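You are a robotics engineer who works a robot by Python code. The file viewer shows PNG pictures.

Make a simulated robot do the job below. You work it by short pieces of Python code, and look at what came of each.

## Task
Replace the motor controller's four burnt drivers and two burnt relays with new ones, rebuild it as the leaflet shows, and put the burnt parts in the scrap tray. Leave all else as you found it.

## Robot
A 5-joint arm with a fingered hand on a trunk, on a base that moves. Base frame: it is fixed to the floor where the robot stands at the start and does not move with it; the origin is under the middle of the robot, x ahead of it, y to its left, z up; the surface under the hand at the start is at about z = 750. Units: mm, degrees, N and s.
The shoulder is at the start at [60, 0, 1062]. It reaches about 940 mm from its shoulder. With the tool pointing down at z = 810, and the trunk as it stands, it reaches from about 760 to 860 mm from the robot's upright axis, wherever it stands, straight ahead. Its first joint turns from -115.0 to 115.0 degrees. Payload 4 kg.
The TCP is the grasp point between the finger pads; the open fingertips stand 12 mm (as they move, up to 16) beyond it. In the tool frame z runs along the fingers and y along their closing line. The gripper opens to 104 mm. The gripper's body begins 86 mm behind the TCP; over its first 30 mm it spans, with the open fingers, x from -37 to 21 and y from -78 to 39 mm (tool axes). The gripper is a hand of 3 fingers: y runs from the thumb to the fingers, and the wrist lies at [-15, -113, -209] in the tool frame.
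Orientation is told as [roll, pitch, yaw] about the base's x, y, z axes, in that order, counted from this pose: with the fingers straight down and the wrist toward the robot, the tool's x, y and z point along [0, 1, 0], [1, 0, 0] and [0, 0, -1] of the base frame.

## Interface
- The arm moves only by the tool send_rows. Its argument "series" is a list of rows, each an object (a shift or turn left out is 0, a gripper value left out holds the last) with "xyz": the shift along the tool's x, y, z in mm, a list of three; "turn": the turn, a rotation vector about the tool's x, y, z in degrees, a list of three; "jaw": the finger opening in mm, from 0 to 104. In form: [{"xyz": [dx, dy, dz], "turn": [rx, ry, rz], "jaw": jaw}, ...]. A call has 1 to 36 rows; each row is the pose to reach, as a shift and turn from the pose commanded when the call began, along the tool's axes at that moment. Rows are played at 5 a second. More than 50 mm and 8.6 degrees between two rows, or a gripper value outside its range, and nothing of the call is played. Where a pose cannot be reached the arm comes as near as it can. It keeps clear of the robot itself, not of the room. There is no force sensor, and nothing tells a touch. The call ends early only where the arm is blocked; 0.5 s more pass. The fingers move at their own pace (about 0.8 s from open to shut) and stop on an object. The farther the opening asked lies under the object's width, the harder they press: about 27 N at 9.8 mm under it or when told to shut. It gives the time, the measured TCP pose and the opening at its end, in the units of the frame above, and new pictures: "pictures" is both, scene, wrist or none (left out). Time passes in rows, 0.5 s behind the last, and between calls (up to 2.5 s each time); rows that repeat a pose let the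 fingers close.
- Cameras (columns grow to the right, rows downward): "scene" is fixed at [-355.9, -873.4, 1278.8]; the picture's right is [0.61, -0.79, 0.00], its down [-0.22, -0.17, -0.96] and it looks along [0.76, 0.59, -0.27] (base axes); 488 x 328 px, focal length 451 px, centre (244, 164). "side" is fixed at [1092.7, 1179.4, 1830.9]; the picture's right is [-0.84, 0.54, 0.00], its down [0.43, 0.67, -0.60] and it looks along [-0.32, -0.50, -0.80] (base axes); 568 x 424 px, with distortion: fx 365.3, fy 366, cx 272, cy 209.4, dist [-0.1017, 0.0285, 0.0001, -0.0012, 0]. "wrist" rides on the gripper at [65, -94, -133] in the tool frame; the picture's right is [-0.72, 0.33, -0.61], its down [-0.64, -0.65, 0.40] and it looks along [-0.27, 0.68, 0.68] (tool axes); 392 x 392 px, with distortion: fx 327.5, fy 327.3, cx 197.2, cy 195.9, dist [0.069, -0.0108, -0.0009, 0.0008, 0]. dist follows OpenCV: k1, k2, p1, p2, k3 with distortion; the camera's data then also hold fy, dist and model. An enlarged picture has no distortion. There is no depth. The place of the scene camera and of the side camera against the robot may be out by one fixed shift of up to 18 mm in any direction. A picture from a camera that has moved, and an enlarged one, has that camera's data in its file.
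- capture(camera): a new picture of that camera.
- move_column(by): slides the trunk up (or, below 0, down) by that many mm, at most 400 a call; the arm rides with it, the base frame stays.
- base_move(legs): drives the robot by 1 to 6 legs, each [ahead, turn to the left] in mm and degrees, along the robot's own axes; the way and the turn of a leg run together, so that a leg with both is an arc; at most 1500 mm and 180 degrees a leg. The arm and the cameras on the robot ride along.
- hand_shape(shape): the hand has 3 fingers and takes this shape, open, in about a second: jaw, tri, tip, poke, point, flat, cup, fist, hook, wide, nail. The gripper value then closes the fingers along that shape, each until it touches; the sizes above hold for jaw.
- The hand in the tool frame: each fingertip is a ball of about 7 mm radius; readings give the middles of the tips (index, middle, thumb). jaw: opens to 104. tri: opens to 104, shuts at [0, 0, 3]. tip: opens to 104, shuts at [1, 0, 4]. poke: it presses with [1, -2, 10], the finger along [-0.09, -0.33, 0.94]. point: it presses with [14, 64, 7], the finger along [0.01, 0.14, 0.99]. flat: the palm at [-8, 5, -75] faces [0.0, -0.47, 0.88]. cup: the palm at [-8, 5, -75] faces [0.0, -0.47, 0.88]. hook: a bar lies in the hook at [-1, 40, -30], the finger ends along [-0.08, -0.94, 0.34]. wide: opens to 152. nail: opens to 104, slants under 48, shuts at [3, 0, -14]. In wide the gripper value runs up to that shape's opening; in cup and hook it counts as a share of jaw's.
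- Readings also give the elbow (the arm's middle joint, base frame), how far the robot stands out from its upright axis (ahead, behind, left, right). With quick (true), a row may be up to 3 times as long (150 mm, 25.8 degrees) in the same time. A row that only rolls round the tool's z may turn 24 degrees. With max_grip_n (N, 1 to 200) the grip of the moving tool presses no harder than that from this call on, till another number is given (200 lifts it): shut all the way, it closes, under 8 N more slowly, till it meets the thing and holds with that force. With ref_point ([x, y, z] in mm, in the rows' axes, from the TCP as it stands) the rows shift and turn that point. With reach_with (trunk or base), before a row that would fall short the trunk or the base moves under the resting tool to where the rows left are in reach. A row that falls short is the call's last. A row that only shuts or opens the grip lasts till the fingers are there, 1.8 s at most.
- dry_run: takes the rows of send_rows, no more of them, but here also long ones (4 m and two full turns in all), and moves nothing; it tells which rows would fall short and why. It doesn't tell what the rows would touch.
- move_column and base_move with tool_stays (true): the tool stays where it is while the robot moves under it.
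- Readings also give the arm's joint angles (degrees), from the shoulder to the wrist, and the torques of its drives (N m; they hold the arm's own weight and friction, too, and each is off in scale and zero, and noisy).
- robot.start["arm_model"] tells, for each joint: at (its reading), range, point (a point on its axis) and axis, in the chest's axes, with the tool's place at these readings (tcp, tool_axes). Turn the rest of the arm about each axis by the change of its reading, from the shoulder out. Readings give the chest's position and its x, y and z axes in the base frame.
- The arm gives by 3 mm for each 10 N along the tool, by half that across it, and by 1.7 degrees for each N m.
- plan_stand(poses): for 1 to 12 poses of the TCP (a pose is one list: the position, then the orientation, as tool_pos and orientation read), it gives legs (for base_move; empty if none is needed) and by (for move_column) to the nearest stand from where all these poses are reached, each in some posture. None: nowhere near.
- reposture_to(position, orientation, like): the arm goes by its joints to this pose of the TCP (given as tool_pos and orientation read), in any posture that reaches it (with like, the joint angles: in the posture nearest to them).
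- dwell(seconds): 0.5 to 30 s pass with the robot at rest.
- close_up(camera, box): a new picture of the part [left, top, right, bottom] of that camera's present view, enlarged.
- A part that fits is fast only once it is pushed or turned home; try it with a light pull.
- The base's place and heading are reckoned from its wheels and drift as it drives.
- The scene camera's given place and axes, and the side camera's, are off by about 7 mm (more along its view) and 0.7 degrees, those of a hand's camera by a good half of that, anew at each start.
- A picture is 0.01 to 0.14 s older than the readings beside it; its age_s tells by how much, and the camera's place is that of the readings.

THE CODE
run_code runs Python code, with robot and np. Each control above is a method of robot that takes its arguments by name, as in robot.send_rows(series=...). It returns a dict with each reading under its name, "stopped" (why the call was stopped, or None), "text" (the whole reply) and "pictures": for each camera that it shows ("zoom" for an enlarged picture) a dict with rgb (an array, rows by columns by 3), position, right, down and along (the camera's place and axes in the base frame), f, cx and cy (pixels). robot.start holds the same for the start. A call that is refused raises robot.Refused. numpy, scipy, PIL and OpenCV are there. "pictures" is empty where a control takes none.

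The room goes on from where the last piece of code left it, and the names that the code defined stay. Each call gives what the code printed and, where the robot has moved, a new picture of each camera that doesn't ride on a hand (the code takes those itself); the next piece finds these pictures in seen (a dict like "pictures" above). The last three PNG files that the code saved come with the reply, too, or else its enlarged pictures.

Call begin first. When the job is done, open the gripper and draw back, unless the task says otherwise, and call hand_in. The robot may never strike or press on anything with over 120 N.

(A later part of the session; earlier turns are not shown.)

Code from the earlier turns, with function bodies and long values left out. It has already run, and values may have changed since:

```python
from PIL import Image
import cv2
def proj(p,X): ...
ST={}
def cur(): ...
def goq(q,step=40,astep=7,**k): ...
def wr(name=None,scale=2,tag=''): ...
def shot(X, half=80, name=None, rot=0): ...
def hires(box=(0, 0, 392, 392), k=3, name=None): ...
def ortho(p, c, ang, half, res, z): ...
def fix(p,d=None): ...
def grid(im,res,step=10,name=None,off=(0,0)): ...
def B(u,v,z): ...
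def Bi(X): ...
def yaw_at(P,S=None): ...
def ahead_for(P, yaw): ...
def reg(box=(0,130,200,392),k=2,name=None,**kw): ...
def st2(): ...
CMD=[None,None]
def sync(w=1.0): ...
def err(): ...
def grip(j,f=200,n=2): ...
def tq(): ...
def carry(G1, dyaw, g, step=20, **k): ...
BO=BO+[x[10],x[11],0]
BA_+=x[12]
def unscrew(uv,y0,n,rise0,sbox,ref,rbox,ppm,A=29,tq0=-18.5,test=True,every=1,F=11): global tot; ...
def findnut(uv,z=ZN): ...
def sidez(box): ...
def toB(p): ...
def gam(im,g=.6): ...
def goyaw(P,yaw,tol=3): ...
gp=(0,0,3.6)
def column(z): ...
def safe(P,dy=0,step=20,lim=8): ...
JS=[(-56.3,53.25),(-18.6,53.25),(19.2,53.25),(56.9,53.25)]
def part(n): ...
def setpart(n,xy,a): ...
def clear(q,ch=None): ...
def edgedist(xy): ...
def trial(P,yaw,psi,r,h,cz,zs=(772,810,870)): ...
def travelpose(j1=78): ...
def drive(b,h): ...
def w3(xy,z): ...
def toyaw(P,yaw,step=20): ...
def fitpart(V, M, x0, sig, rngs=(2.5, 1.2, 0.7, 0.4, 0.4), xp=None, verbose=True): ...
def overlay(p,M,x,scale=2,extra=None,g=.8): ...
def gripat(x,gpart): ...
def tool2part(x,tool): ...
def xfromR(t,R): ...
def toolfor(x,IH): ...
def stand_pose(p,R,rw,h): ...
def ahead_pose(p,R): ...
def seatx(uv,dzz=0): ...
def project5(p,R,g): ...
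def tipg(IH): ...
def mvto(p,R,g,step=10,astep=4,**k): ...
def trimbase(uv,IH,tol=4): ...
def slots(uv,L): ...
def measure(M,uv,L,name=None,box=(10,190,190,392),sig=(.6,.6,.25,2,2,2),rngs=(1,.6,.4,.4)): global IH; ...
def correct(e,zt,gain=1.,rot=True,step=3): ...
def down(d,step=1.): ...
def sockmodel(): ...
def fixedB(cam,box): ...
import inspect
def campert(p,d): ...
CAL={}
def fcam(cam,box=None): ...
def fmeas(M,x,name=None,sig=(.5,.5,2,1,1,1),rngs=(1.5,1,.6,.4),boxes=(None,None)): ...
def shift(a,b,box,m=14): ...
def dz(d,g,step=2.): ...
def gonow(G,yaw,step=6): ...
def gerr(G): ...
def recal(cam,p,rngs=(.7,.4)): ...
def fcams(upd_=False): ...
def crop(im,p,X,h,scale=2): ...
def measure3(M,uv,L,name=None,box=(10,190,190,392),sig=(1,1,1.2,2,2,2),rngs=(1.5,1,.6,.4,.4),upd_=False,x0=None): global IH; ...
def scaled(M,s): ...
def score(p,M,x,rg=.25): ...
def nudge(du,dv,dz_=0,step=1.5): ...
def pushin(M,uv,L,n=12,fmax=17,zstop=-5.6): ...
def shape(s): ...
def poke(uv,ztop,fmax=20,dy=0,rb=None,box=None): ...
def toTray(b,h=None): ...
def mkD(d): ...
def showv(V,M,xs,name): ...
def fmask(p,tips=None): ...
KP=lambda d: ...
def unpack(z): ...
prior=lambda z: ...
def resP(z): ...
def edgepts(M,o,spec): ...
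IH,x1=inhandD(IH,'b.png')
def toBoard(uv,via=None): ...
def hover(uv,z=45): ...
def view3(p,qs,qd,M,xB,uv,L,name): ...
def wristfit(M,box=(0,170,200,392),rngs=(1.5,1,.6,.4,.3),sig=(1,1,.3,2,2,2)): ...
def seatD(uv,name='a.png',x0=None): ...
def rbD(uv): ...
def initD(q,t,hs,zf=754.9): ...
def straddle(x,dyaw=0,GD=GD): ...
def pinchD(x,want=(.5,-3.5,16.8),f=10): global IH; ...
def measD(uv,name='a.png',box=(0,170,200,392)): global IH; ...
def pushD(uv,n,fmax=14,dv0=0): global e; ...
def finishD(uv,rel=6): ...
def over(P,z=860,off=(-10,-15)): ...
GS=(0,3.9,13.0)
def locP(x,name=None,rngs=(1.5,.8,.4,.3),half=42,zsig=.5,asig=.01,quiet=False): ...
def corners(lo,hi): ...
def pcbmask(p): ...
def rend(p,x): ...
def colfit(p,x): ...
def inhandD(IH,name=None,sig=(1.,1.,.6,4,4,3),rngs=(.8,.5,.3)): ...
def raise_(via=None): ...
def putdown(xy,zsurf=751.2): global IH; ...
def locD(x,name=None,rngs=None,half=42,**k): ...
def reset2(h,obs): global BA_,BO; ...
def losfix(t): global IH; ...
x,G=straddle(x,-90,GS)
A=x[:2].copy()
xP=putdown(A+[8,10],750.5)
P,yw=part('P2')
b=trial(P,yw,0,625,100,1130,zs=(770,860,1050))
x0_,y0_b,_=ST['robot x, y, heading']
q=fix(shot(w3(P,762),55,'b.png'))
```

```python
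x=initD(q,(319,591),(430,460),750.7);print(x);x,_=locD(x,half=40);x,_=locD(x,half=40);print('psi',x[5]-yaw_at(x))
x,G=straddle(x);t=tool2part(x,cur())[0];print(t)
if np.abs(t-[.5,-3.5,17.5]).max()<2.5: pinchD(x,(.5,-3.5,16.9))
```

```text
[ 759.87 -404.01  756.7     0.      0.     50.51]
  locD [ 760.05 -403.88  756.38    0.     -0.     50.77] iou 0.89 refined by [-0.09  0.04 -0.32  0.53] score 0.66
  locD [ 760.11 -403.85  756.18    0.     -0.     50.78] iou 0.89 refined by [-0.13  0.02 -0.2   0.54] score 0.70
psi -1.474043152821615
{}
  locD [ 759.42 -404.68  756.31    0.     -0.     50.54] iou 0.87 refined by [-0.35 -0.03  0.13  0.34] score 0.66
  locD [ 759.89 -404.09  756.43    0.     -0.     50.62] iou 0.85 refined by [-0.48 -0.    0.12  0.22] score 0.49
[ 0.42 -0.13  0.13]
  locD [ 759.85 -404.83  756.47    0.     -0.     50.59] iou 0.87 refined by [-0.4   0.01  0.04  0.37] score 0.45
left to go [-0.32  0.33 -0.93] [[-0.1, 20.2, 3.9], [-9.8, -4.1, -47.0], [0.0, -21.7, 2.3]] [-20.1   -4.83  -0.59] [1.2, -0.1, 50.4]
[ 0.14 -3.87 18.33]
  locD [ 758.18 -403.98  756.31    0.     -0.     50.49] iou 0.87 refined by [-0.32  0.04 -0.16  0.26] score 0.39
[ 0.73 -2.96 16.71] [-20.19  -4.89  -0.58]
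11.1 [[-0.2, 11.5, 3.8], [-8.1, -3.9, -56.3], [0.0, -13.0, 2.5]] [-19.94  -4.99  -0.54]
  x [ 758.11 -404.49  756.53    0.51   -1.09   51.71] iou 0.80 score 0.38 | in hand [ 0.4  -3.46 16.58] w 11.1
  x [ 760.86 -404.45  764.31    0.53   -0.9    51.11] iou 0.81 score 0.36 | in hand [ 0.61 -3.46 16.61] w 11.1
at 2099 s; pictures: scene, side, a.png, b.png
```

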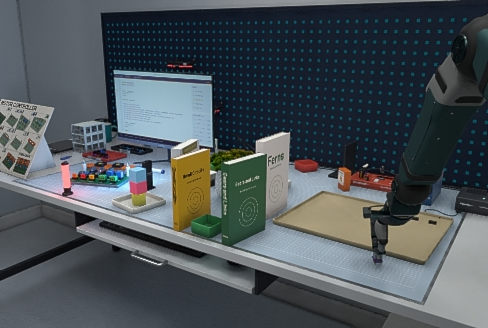

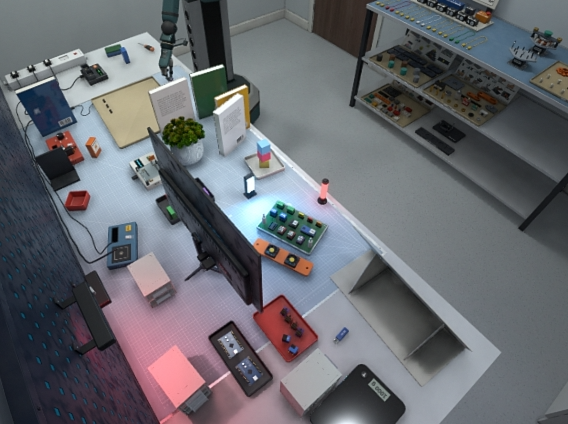

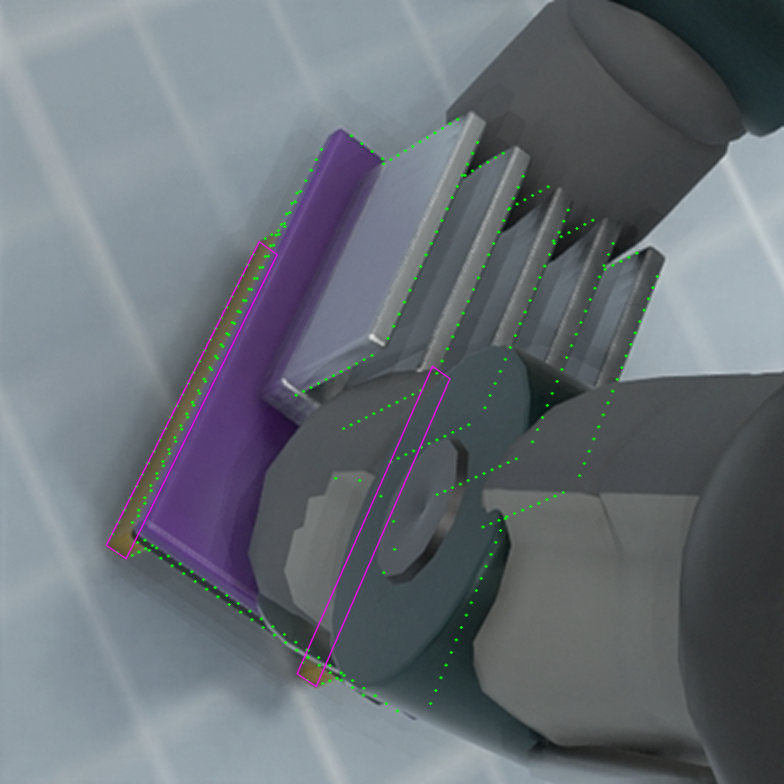

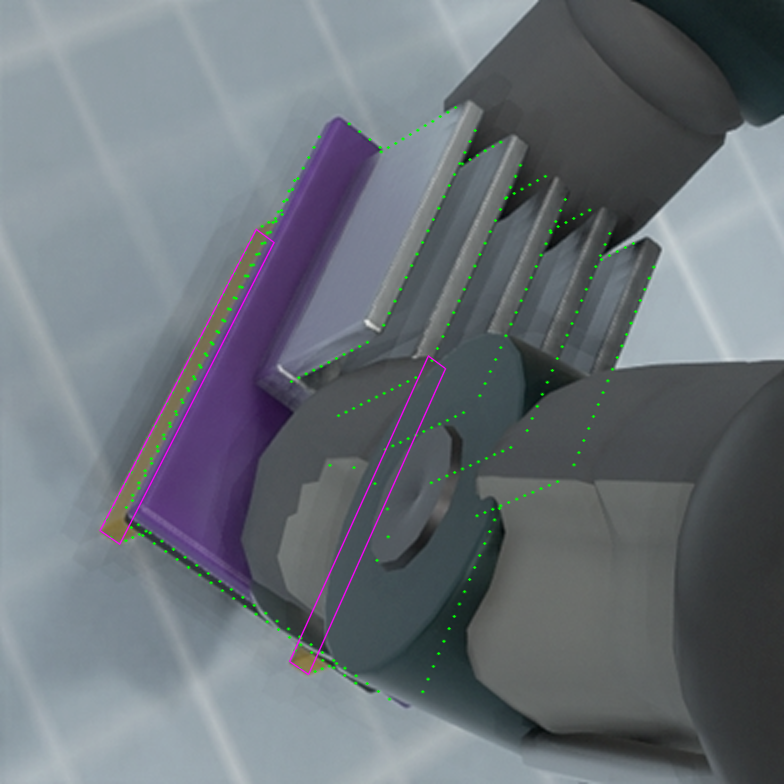

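```python
uv=JS[3];raise_(via=x[:2]+[-20,-30]);travelpose(78)
b=stand_pose(*toolfor(seatx(uv),IH),525,102);print(b,edgedist(b));drive(b,None)
j1=ST['robot x, y, heading'][2]-yaw_at(B(0,10,0));goq([j1,18,0,117,0,8,0]);goq([j1,25,0,112,0,6,0]);sync();column(1160);print(Bi(cur()[0]),ST['gripper_width'])
print(safe(B(0,10,930),0,25));h=reg((0,130,220,392),2,'a.png',srch=25)
```

```text
{}
{}
[128.84 178.33] 302.8961785197953
legs [[1188.8311606218479, 0.0]]
base [135.5, 189.0, 104.1] wanted [128.84 178.33] None
[   3.54  -19.07 1011.19] 11.5
{}
register: only []
at 2119 s; pictures: scene, side, a.png
```

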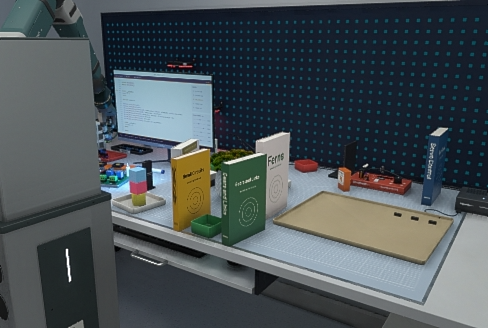

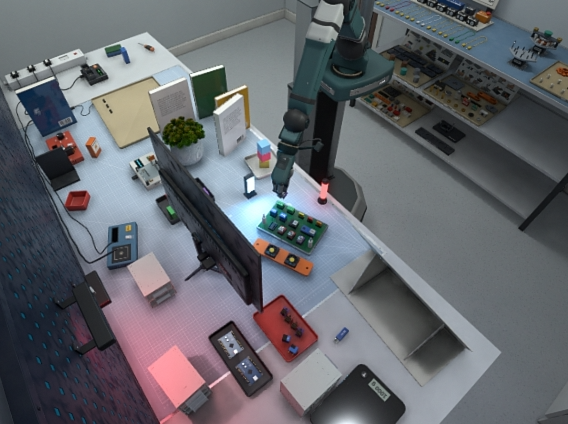

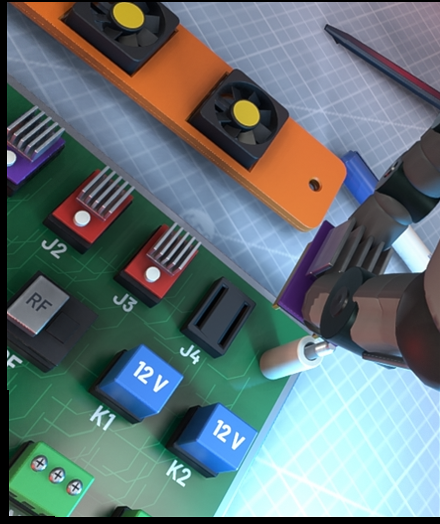

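```python
reset2(h,[('J2',(55,246)),('K2',(179,473))])
h=reg((0,130,220,392),2,None,srch=15);print('edge',edgedist(ST['robot x, y, heading'][:2]))
if h['ok']:
    trimbase(uv,IH);print(ST['robot x, y, heading'],edgedist(ST['robot x, y, heading'][:2]));hover(uv,48);e=measD(uv,None);e=measD(uv);print(clear(np.array(ST['joint angles'])))
```

```text
len 108.34615821523161 108.52397800897313 ang 39.12872027371097 35.89947991903452
[495.87 684.39  -0.99]
reg n=7 err med 0.01 max 0.03 BO [495.48 684.11  -0.15] ang 39.07 tilt [0.01 0.03] TCP [ 41.84  17.71 929.35] ori [0.43 0.02 3.53]
edge 289.57460709874096
ahead 1.2
[135.6, 188.8, 104.1] 289.57460709874096
{}
reg n=3 err med 0.04 max 0.05 BO [496.73 683.92  -0.62] ang 38.97 tilt [0.02 0.01] TCP [ 56.19  54.97 870.72] ori [ 2.42 -0.2  -0.87]
  tips [ 0.15  0.58 41.7 ] p,r,y [ 0.24  0.82 -0.07] | IH [ 0.7  -3.47 16.45] tq [-19.3   -4.73  -0.59] w 11.9 reg True sc 0.26
  tips [ 0.14  0.5  41.81] p,r,y [ 0.2   0.73 -0.14] | IH [ 0.73 -3.55 16.35] tq [-19.3   -4.73  -0.59] w 11.9 reg True sc 0.27
{}
at 2122 s; pictures: scene, side, a.png
```

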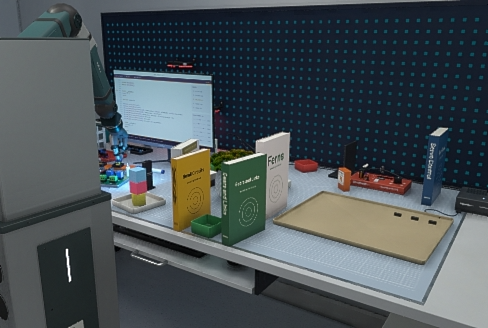

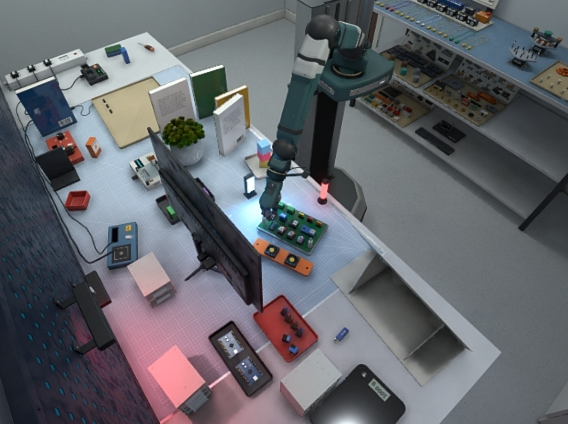

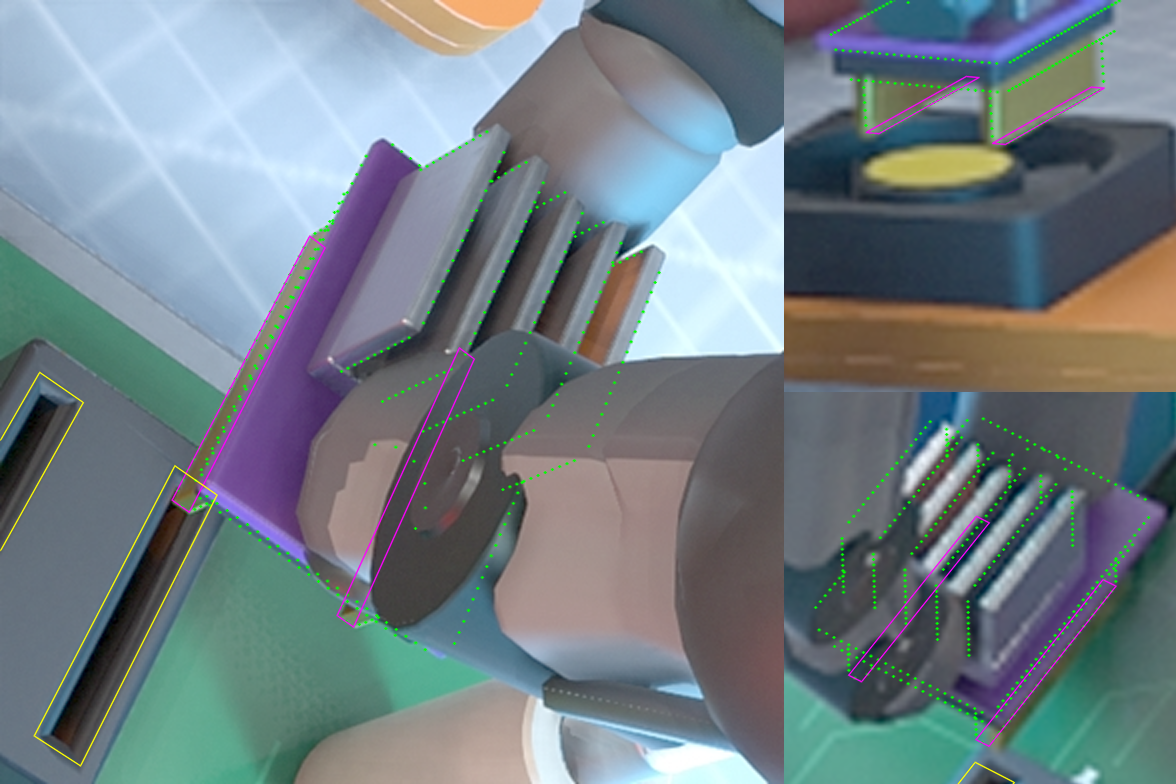

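```python
correct(e,14,step=6);e=measD(uv,None);correct(e,3.8,step=3);e=measD(uv,None)
for k in range(3):
    if max(abs(e[0]),abs(e[1]))<.5 and e[2]<3:break
    correct(e,2.3,rot=False,gain=.8);e=measD(uv,None)
e=measD(uv);t0=tq()
```

```text
tips [-0.66 -0.6  13.14] p,r,y [0.11 0.88 0.05] | IH [ 0.78 -3.54 16.29] tq [-19.85  -4.67  -0.58] w 11.9 reg True sc 0.25
  tips [-0.56  0.85  3.94] p,r,y [0.09 0.98 0.59] | IH [ 0.85 -3.51 16.34] tq [-19.6   -4.95  -0.48] w 11.9 reg True sc 0.26
  tips [0.63 0.32 2.9 ] p,r,y [-0.3   0.83  0.56] | IH [ 0.84 -3.58 16.3 ] tq [-19.42  -4.53  -0.61] w 11.9 reg True sc 0.29
  tips [0.56 0.2  2.88] p,r,y [-0.35  0.94  0.57] | IH [ 0.87 -3.6  16.29] tq [-19.48  -4.79  -0.49] w 11.9 reg True sc 0.26
  tips [-0.31  0.07  1.62] p,r,y [0.07 0.83 0.66] | IH [ 0.83 -3.53 16.27] tq [-19.56  -5.03  -0.58] w 11.9 reg True sc 0.26
  tips [-0.34  0.03  1.65] p,r,y [-0.02  0.91  0.67] | IH [ 0.85 -3.56 16.25] tq [-19.56  -5.03  -0.58] w 11.9 reg True sc 0.28
at 2126 s; pictures: scene, side, a.png
```

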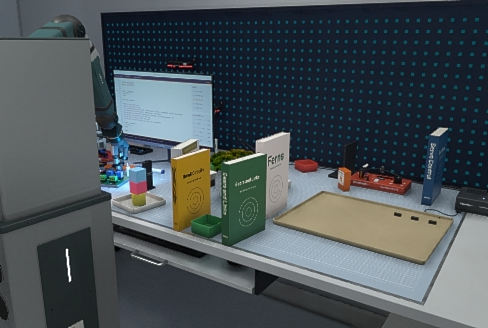

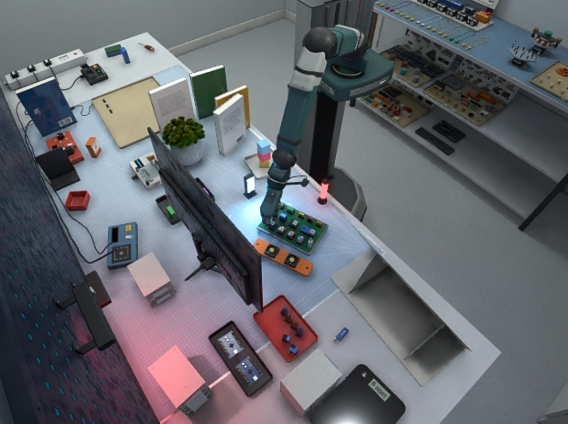

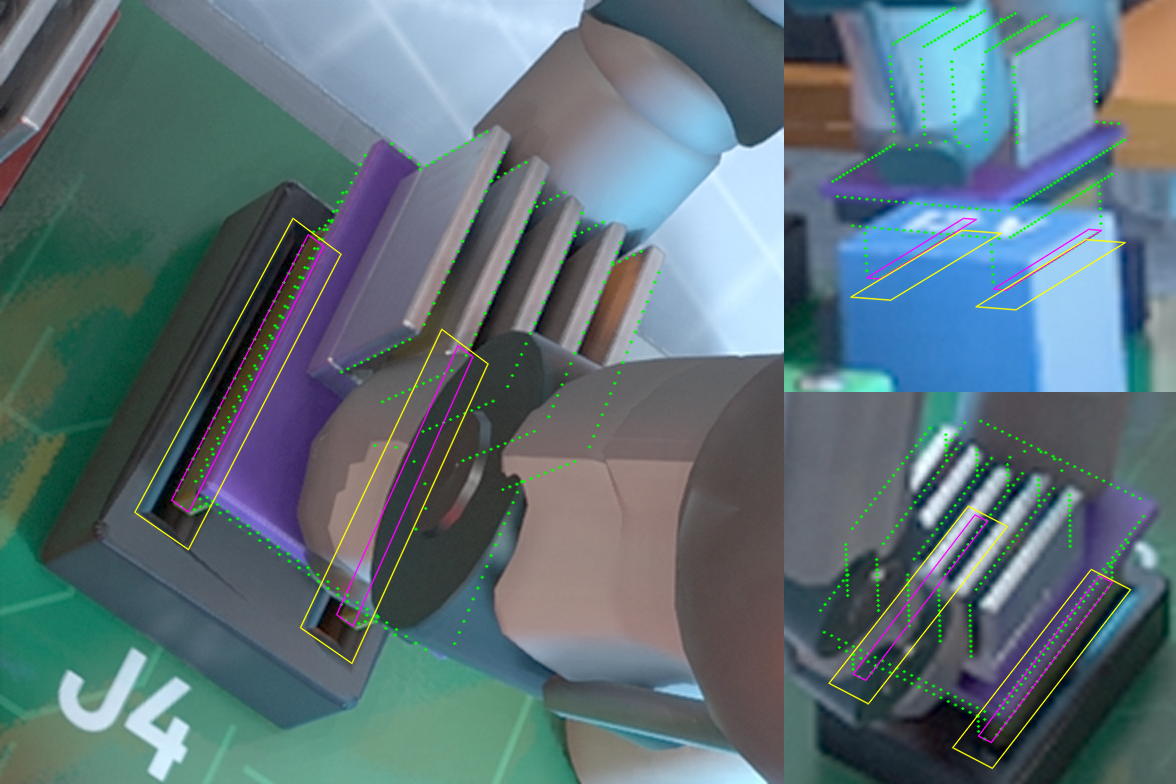

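```python
for i in range(15):
    du=-np.clip(np.radians(e[4])*22*.6,-.7,.7) if abs(e[4])>1.2 and e[2]<.3 else 0
    nudge(du,-.5 if i==6 else 0,-1.1);F=(tq()[0]-t0[0])/.62;print(i,'F %.1f'%F,err(),end='');e=measD(uv)
    if F>12.5 or abs(e[3])>6 or abs(e[4])>5 or max(abs(e[0]),abs(e[1]))>1.3 or (e[2]<-5.5 and F>10):break
```

```text
0 F 1.5 [-0.36 -0.28 -1.13]  tips [-0.3  -0.27  0.93] p,r,y [0.03 1.02 0.69] | IH [ 0.88 -3.57 16.16] tq [-18.64  -4.69  -0.45] w 11.9 reg True sc 0.27
1 F 2.0 [-0.51 -0.16 -0.53]  tips [-0.33 -0.23  0.46] p,r,y [-0.27  0.92  0.57] | IH [ 0.83 -3.6  16.16] tq [-18.32  -4.61  -0.44] w 11.9 reg True sc 0.28
2 F 2.9 [-1.14 -0.94  0.07]  tips [-0.41 -0.6  -0.39] p,r,y [0.06 1.63 0.59] | IH [ 1.05 -3.53 16.1 ] tq [-17.78  -4.23  -0.28] w 11.9 reg True sc 0.27
3 F 4.7 [-0.87 -0.73  0.77]  tips [-0.25 -0.39 -0.76] p,r,y [ 0.24  0.32 -0.22] | IH [ 0.95 -3.52 16.04] tq [-16.65  -3.96  -0.24] w 11.9 reg True sc 0.29
4 F 5.6 [0.49 0.62 1.57]  tips [-0.27 -0.26 -1.05] p,r,y [ 0.27  0.06 -0.34] | IH [ 0.92 -3.47 16.05] tq [-16.06  -3.61  -0.17] w 11.9 reg True sc 0.27
5 F 6.2 [-1.09  0.74  2.87]  tips [-0.21 -0.11 -1.81] p,r,y [ 0.72 -0.15 -0.49] | IH [ 0.83 -3.42 15.98] tq [-15.69  -3.38  -0.15] w 11.9 reg True sc 0.25
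6 F 7.1 [-0.93  0.97  3.67]  tips [-0.22  0.06 -2.1 ] p,r,y [ 1.48  0.09 -0.29] | IH [ 0.88 -3.19 15.97] tq [-15.15  -2.41   0.05] w 12.0 reg True sc 0.24
7 F 8.9 [-0.08  1.7   1.37]  tips [-0.18 -0.04 -2.5 ] p,r,y [ 1.57  0.28 -0.41] | IH [ 0.96 -3.1  15.8 ] tq [-14.03  -2.21   0.2 ] w 12.0 reg True sc 0.25
8 F 9.4 [-0.57  1.58  2.27]  tips [-0.28 -0.14 -2.54] p,r,y [ 1.58 -0.37 -0.6 ] | IH [ 0.78 -3.16 15.62] tq [-13.74  -1.61   0.26] w 12.0 reg True sc 0.23
9 F 10.5 [-0.45 -0.19  4.87]  tips [-0.25 -0.03 -3.07] p,r,y [ 1.99 -0.06 -0.32] | IH [ 0.77 -3.   15.67] tq [-13.03  -1.81   0.34] w 12.0 reg True sc 0.25
10 F 11.2 [-0.88 -0.23  5.77]  tips [-0.4  -0.01 -3.17] p,r,y [ 2.41 -0.2  -0.03] | IH [ 0.76 -2.98 15.53] tq [-12.62  -1.31   0.38] w 12.0 reg True sc 0.24
11 F 9.5 [-0.87  1.05  3.97]  tips [-0.3  -0.11 -5.68] p,r,y [ 1.84 -0.04 -0.02] | IH [ 0.8  -3.01 15.58] tq [-13.68  -1.94   0.27] w 12.0 reg True sc 0.29
12 F 11.9 [-1.15  1.02  4.87]  tips [-0.28 -0.18 -5.87] p,r,y [ 1.51 -0.27 -0.05] | IH [ 0.54 -3.   15.57] tq [-12.21  -1.29   0.45] w 12.0 reg True sc 0.26
at 2131 s; pictures: scene, side, a.png
```

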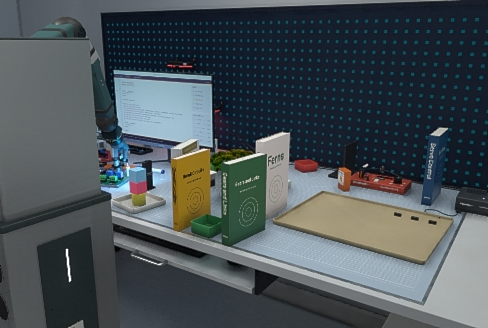

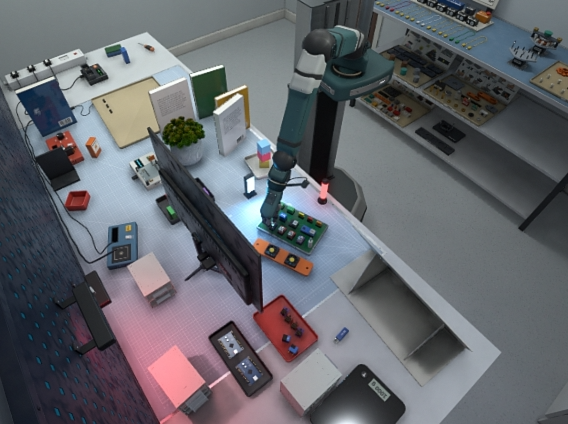

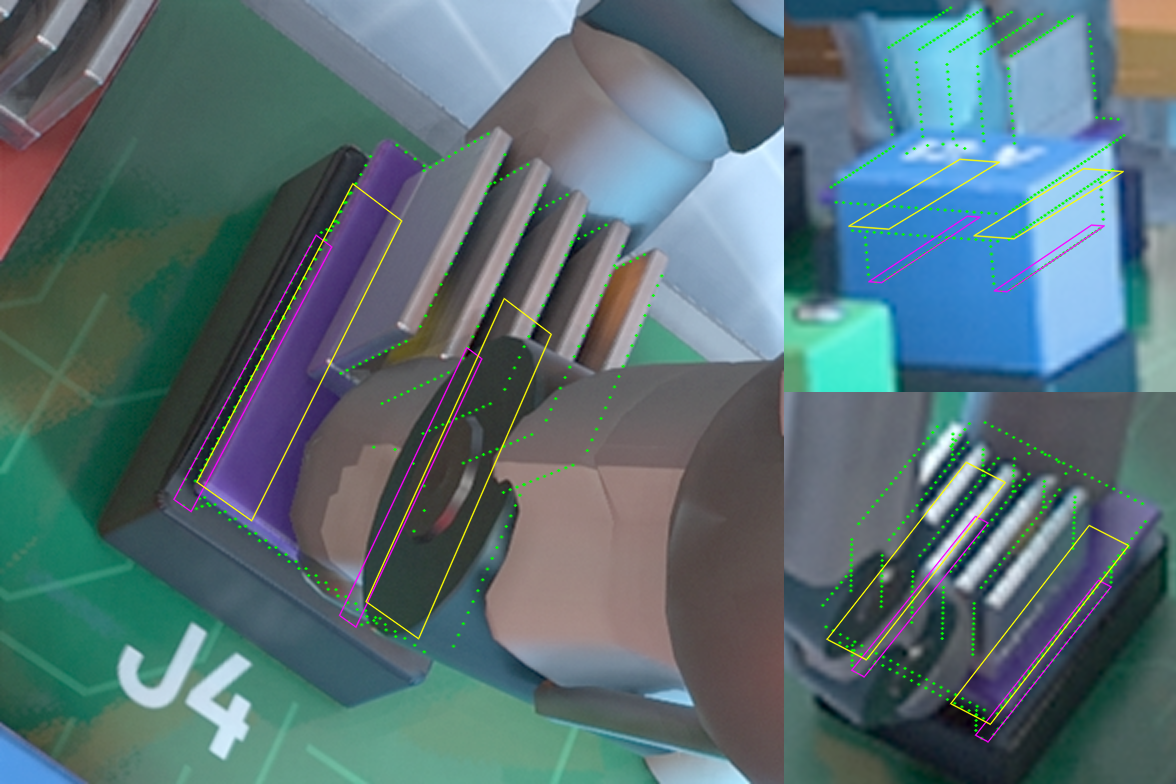

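```python
xs_=finishD(uv,6)
carry(B(30,0,930),0,gp,20);h=reg((0,110,230,392),3,'b.png')
```

```text
F 1.8
  F 1.5 [ 56.6   59.1  792.52] [0.24 0.02 0.98]
  F 4.0 [ 56.63  59.22 792.23] [0.43 0.06 0.97]
  F 6.1 [ 56.08  59.29 790.72] [0.42 0.07 0.97]
  F 10.5 [ 56.62  60.17 790.72] [0.42 0.07 0.97]
  F 13.0 [ 57.38  59.75 789.92] [0.42 0.08 0.97]
  F 17.9 [ 57.33  59.9  791.82] [0.47 0.06 0.96]
  F 18.5 [ 58.7   58.38 791.61] [0.46 0.07 0.97]
  F 21.7 [ 58.62  58.44 791.61] [0.45 0.07 0.97]
  after [0.36 0.02 0.97]
  seat [-0.17  0.27 -0.48 -0.2  -0.18  0.48] sc 0.74 0.21 0.04
reg n=10 err med 0.02 max 0.10 BO [495.75 684.66  -0.21] ang 39.04 tilt [ 0.08 -0.04] TCP [ 31.33   0.28 932.21] ori [ 0.03 -0.09  5.26]
at 2155 s; pictures: scene, side, a.png, b.png
```

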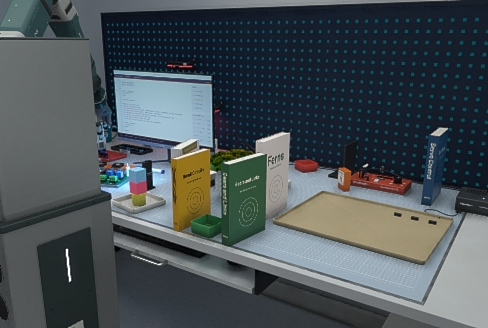

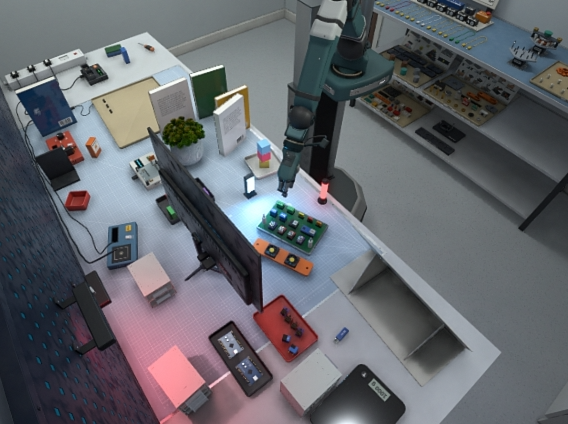

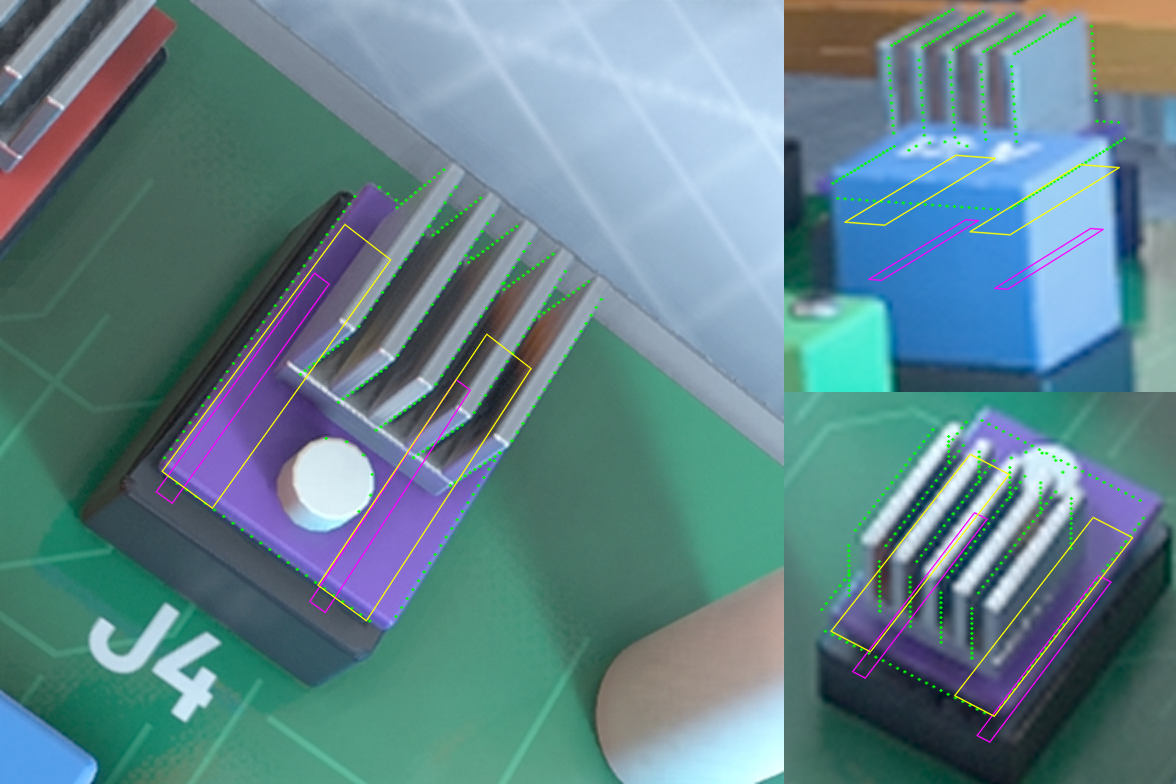

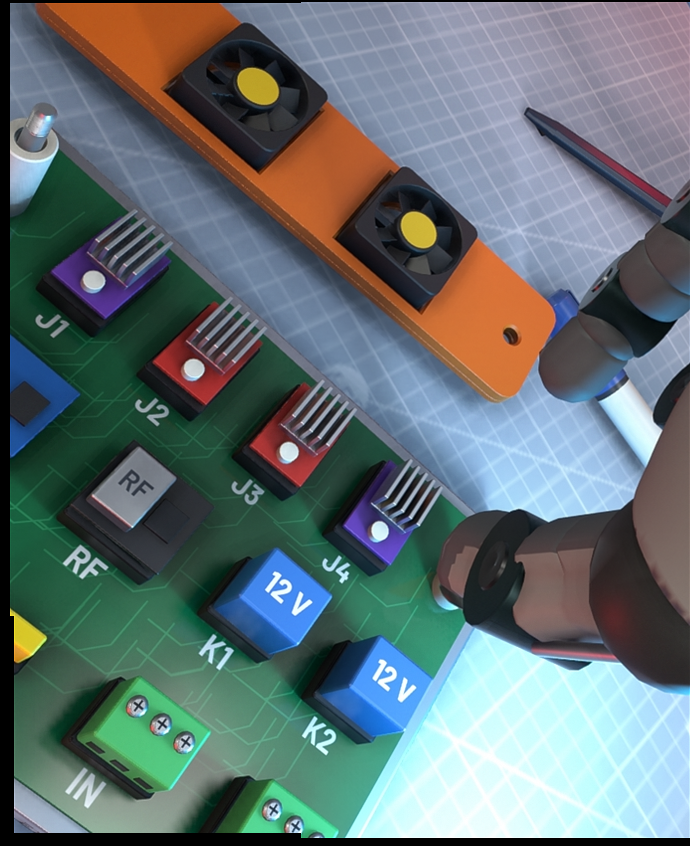

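```python
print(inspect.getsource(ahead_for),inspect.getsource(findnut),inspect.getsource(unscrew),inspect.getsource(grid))
goyaw(B(0,54,805),BA_);print(edgedist(ST['robot x, y, heading'][:2]))
carry(B(10,40,920),0,gp,20);h=reg((0,60,260,392),3,'b.png');hb=toB(h)
im=ortho(hb,(-35,141.5),90,(125,45),4,772)[0];Image.fromarray(gam(im,.8)).save('a.png')
```

```text
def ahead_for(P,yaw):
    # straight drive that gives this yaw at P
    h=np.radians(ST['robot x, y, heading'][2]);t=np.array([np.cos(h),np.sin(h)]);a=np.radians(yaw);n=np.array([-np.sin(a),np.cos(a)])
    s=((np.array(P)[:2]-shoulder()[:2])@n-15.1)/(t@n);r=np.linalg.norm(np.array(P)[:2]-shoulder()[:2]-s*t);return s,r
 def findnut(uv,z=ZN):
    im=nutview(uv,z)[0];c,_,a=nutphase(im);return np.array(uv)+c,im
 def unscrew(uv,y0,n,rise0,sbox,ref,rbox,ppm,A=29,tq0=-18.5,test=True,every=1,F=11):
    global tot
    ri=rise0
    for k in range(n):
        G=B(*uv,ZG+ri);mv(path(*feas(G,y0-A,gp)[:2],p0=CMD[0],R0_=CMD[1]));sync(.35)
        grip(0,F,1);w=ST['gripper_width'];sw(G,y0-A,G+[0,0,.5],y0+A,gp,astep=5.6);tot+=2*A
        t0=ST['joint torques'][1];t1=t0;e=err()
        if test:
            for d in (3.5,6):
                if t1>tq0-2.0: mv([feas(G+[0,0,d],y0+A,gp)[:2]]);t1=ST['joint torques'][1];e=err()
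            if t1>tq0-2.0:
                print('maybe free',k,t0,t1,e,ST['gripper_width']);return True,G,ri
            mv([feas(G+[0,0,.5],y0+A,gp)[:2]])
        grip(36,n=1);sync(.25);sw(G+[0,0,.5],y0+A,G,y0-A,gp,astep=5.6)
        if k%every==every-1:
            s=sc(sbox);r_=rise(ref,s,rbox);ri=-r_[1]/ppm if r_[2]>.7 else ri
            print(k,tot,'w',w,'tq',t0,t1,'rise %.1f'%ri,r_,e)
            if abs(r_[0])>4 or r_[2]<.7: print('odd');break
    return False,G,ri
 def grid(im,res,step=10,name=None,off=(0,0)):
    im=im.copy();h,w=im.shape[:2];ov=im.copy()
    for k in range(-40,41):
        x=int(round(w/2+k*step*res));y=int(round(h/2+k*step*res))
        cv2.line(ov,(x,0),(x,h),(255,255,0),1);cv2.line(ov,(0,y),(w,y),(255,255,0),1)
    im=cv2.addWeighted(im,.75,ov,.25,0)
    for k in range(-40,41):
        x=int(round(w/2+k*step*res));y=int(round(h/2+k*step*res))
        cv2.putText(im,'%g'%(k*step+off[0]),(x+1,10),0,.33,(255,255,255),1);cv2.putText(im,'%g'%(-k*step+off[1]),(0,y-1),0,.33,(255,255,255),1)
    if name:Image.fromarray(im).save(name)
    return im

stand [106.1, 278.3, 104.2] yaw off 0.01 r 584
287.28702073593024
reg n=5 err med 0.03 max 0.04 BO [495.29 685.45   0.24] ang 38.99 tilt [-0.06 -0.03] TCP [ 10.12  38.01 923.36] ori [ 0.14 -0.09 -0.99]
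at 2158 s; pictures: scene, side, b.png, a.png
```

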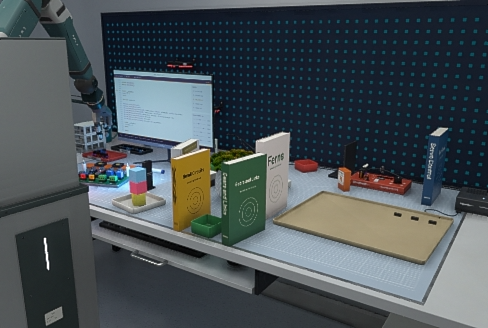

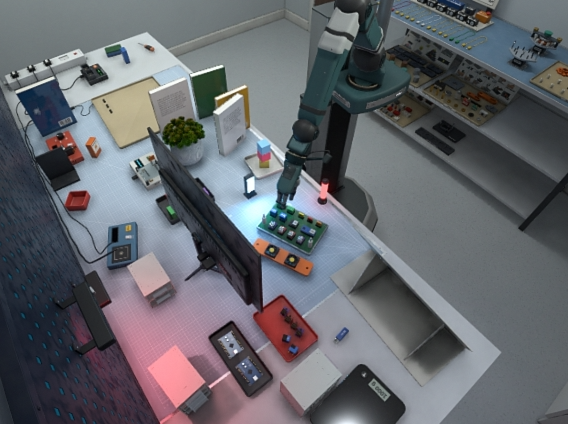

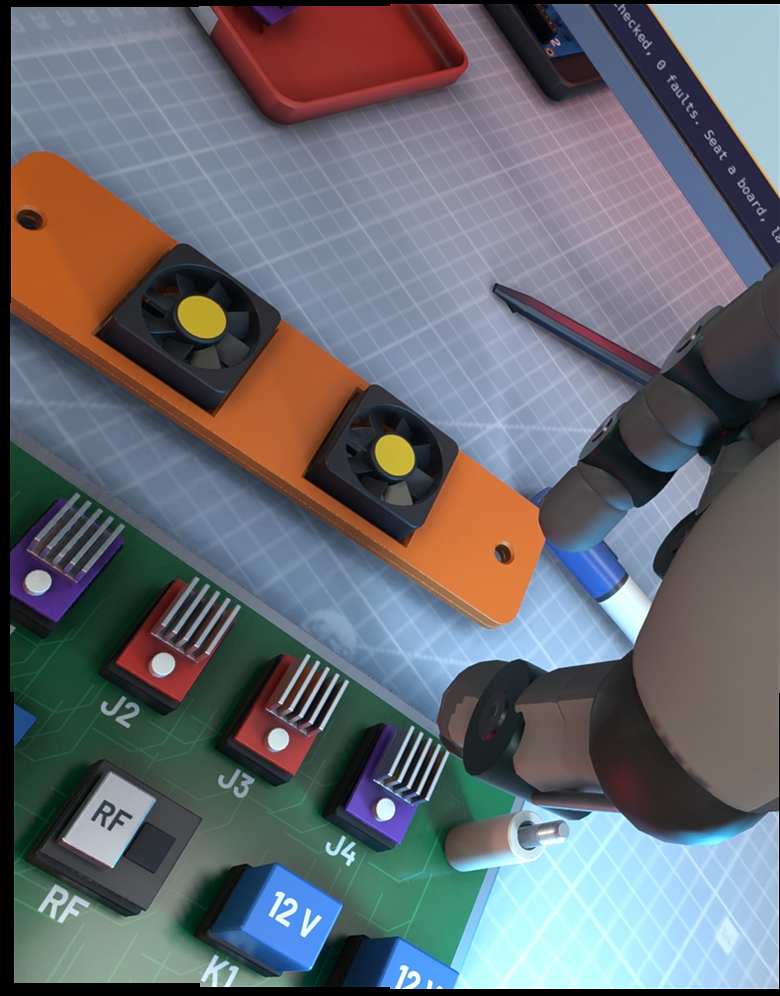

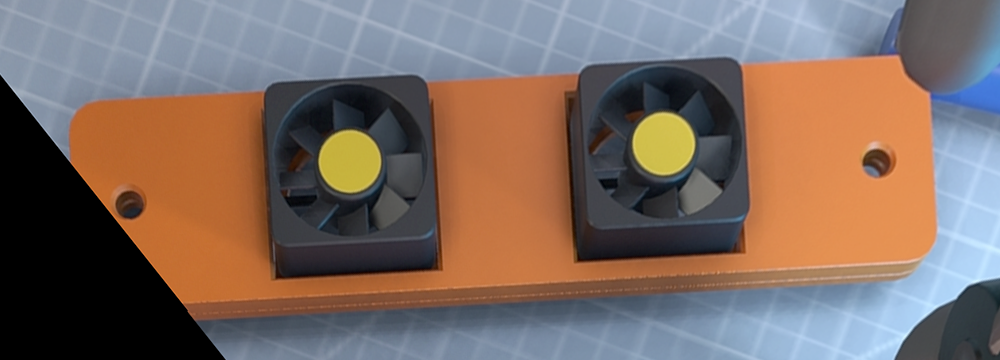

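```python
def mkB(L=108.,W=25.7,T=7.7,hu=93.2,hr=4.5,cr=8.):
    E=[];up=np.array([0,0,1.])
    for s in(-1,1):
        for z,n2 in((0,up),(-T,-up)):
            E.append((np.array([-L+cr,s*W,z]),np.array([L-cr,s*W,z]),np.array([0,s,0.]),n2,0.,True,.5))
            E.append((np.array([s*L,-W+cr,z]),np.array([s*L,W-cr,z]),np.array([s,0,0.]),n2,0.,True,1.))
        N=10
        for k in range(N):
            a0,a1=2*np.pi*k/N,2*np.pi*(k+1)/N;am=(a0+a1)/2;rr=hr*1.03
            E.append((np.array([s*hu+rr*np.cos(a0),rr*np.sin(a0),0]),np.array([s*hu+rr*np.cos(a1),rr*np.sin(a1),0]),-np.array([np.cos(am),np.sin(am),0]),up,0.,False,1.5))
    Bx=[((s*37.4-20.5,-20.5,-1),(s*37.4+20.5,20.5,9.5)) for s in(-1,1)]
    return dict(boxes=Bx,edges=E,blades=[],feat='rgb',thr=2)
MB=mkB()
qs=campert(fixedB('scene',[78,152,138,192]),CAL['scene']);qd=campert(fixedB('side',[245,205,335,285]),CAL['side'])
xb_=np.r_[-34.3,141.3,772.5,0,0,93.3]
xb_=fitpart([hb,qd],MB,xb_,[2,2,2,1,.5,1],rngs=(2,1.2,.7,.5))
a=overlay(hb,MB,xb_,1)[100:680];b=overlay(qd,MB,xb_,2);Image.fromarray(a).save('a.png');Image.fromarray(b).save('b.png');Image.fromarray(overlay(qs,MB,xb_,2)).save('c.png')
```

```text
fit [-33.89 140.76 772.64   0.36   0.05  93.31] n 443 inl 421 sd [0.07 0.05 0.08 0.24 0.07 0.04]
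at 2158 s; pictures: a.png, b.png, c.png
```

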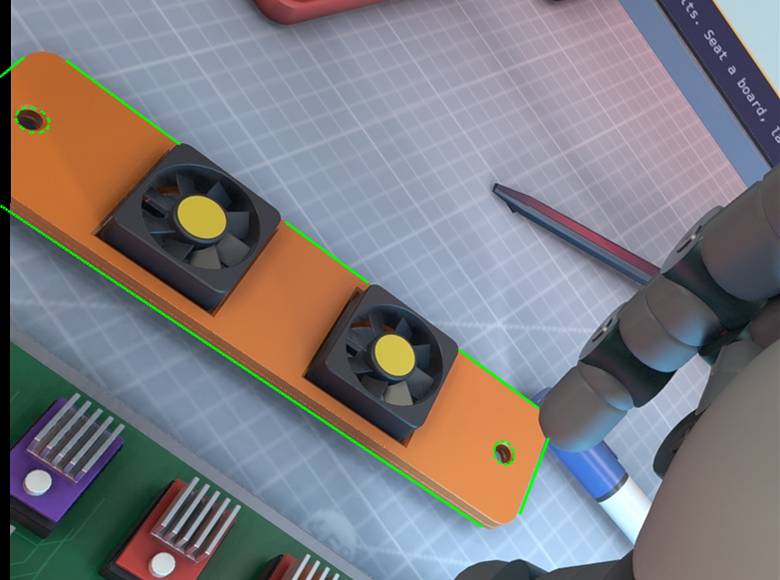

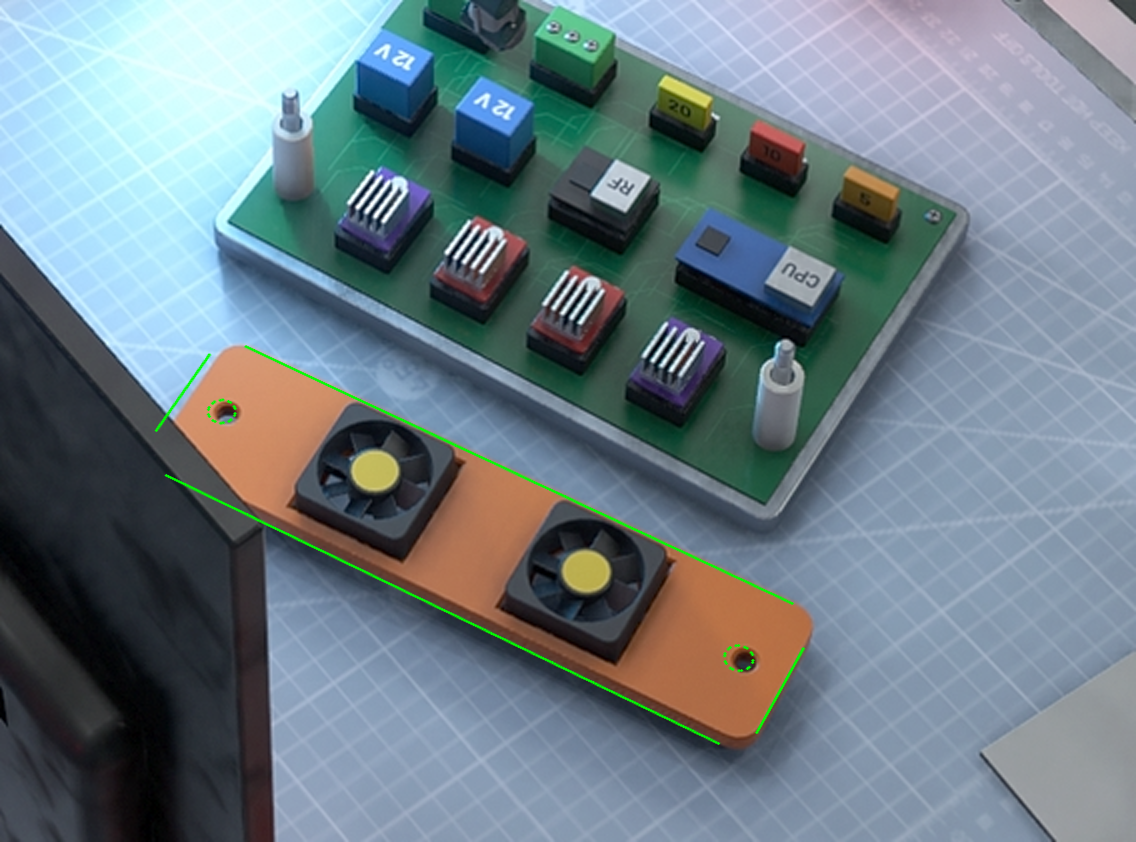

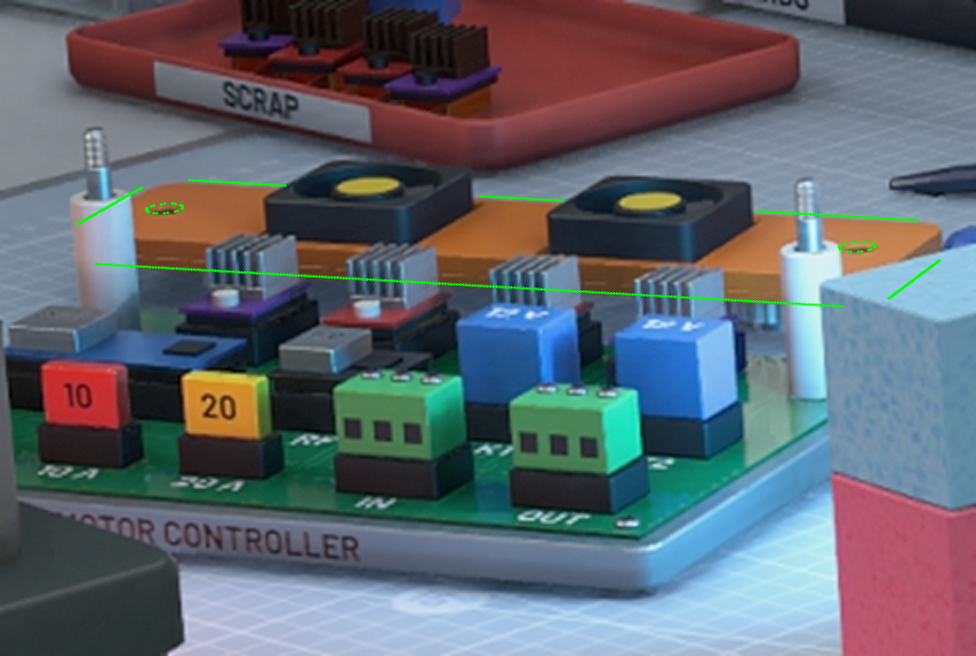

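```python
shape('tri');grip(64,22,4);sync();print(ST['fingertips'],ST['gripper_width'])
yb=BA_+xb_[5]-90;Gb=B(xb_[0],xb_[1],xb_[2]-3.7);print('psi',yb-yaw_at(Gb))
print(safe(Gb+[0,0,130],0,20),toyaw(Gb+[0,0,40],yb,15));sync()
def seeB(x,box=(0,90,260,330),k=2.2,name='a.png',sig=(3,3,1,.5,.5,1.5),rngs=(2.5,1.5,.8,.5)):
    p=fmask(fix(hires(box,k)));x=fitpart([p],MB,x,sig,rngs=rngs)
    if name:Image.fromarray(overlay(p,MB,x,1.5)).save(name)
    return x,p
xw=np.r_[B(*xb_[:3]),0,0,yb];xw,_=seeB(xw);print(Bi(xw[:3]),xw[5]-BA_)
Gb=xw[:3]-[0,0,3.7];Gb[2]=B(0,0,xb_[2]-3.7)[2];e=gerr(Gb+[0,0,40]);print(e)
Gc=CMD[0]+CMD[1]@np.array(gp)+e+[0,0,-40];gonow(Gc+[0,0,14],xw[5],8);t0=tq();gonow(Gc,xw[5],4);print(gerr(Gb),tq()-t0)
xw,_=seeB(xw,name='b.png');print(tool2part(xw,cur())[0])
Image.fromarray(cv2.resize(gam(sidez([245,205,335,285]),.7),None,fx=2,fy=2,interpolation=cv2.INTER_CUBIC)).save('c.png')
```

```text
[[7.9, 38.9, 5.0], [-9.4, 38.6, 4.0], [0.0, -39.0, 3.0]] 65.7
psi 0.3301075389572006
{} {}
fit [583.32 801.3  772.13  -0.26  -0.05  42.32] n 155 inl 152 sd [0.2  0.23 0.57 0.44 0.39 0.24]
[-34.65 141.32 771.88] 3.3235804724151734
[-2.5   0.51 -0.32]
[ 1.53  0.42 -0.52] [0.33 0.5  0.12]
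fit [583.09 800.07 772.35  -0.28   0.11  42.3 ] n 168 inl 166 sd [0.25 0.29 0.55 0.4  0.31 0.24]
[-1.48  0.4   0.95]
at 2168 s; pictures: scene, side, a.png, b.png, c.png
```

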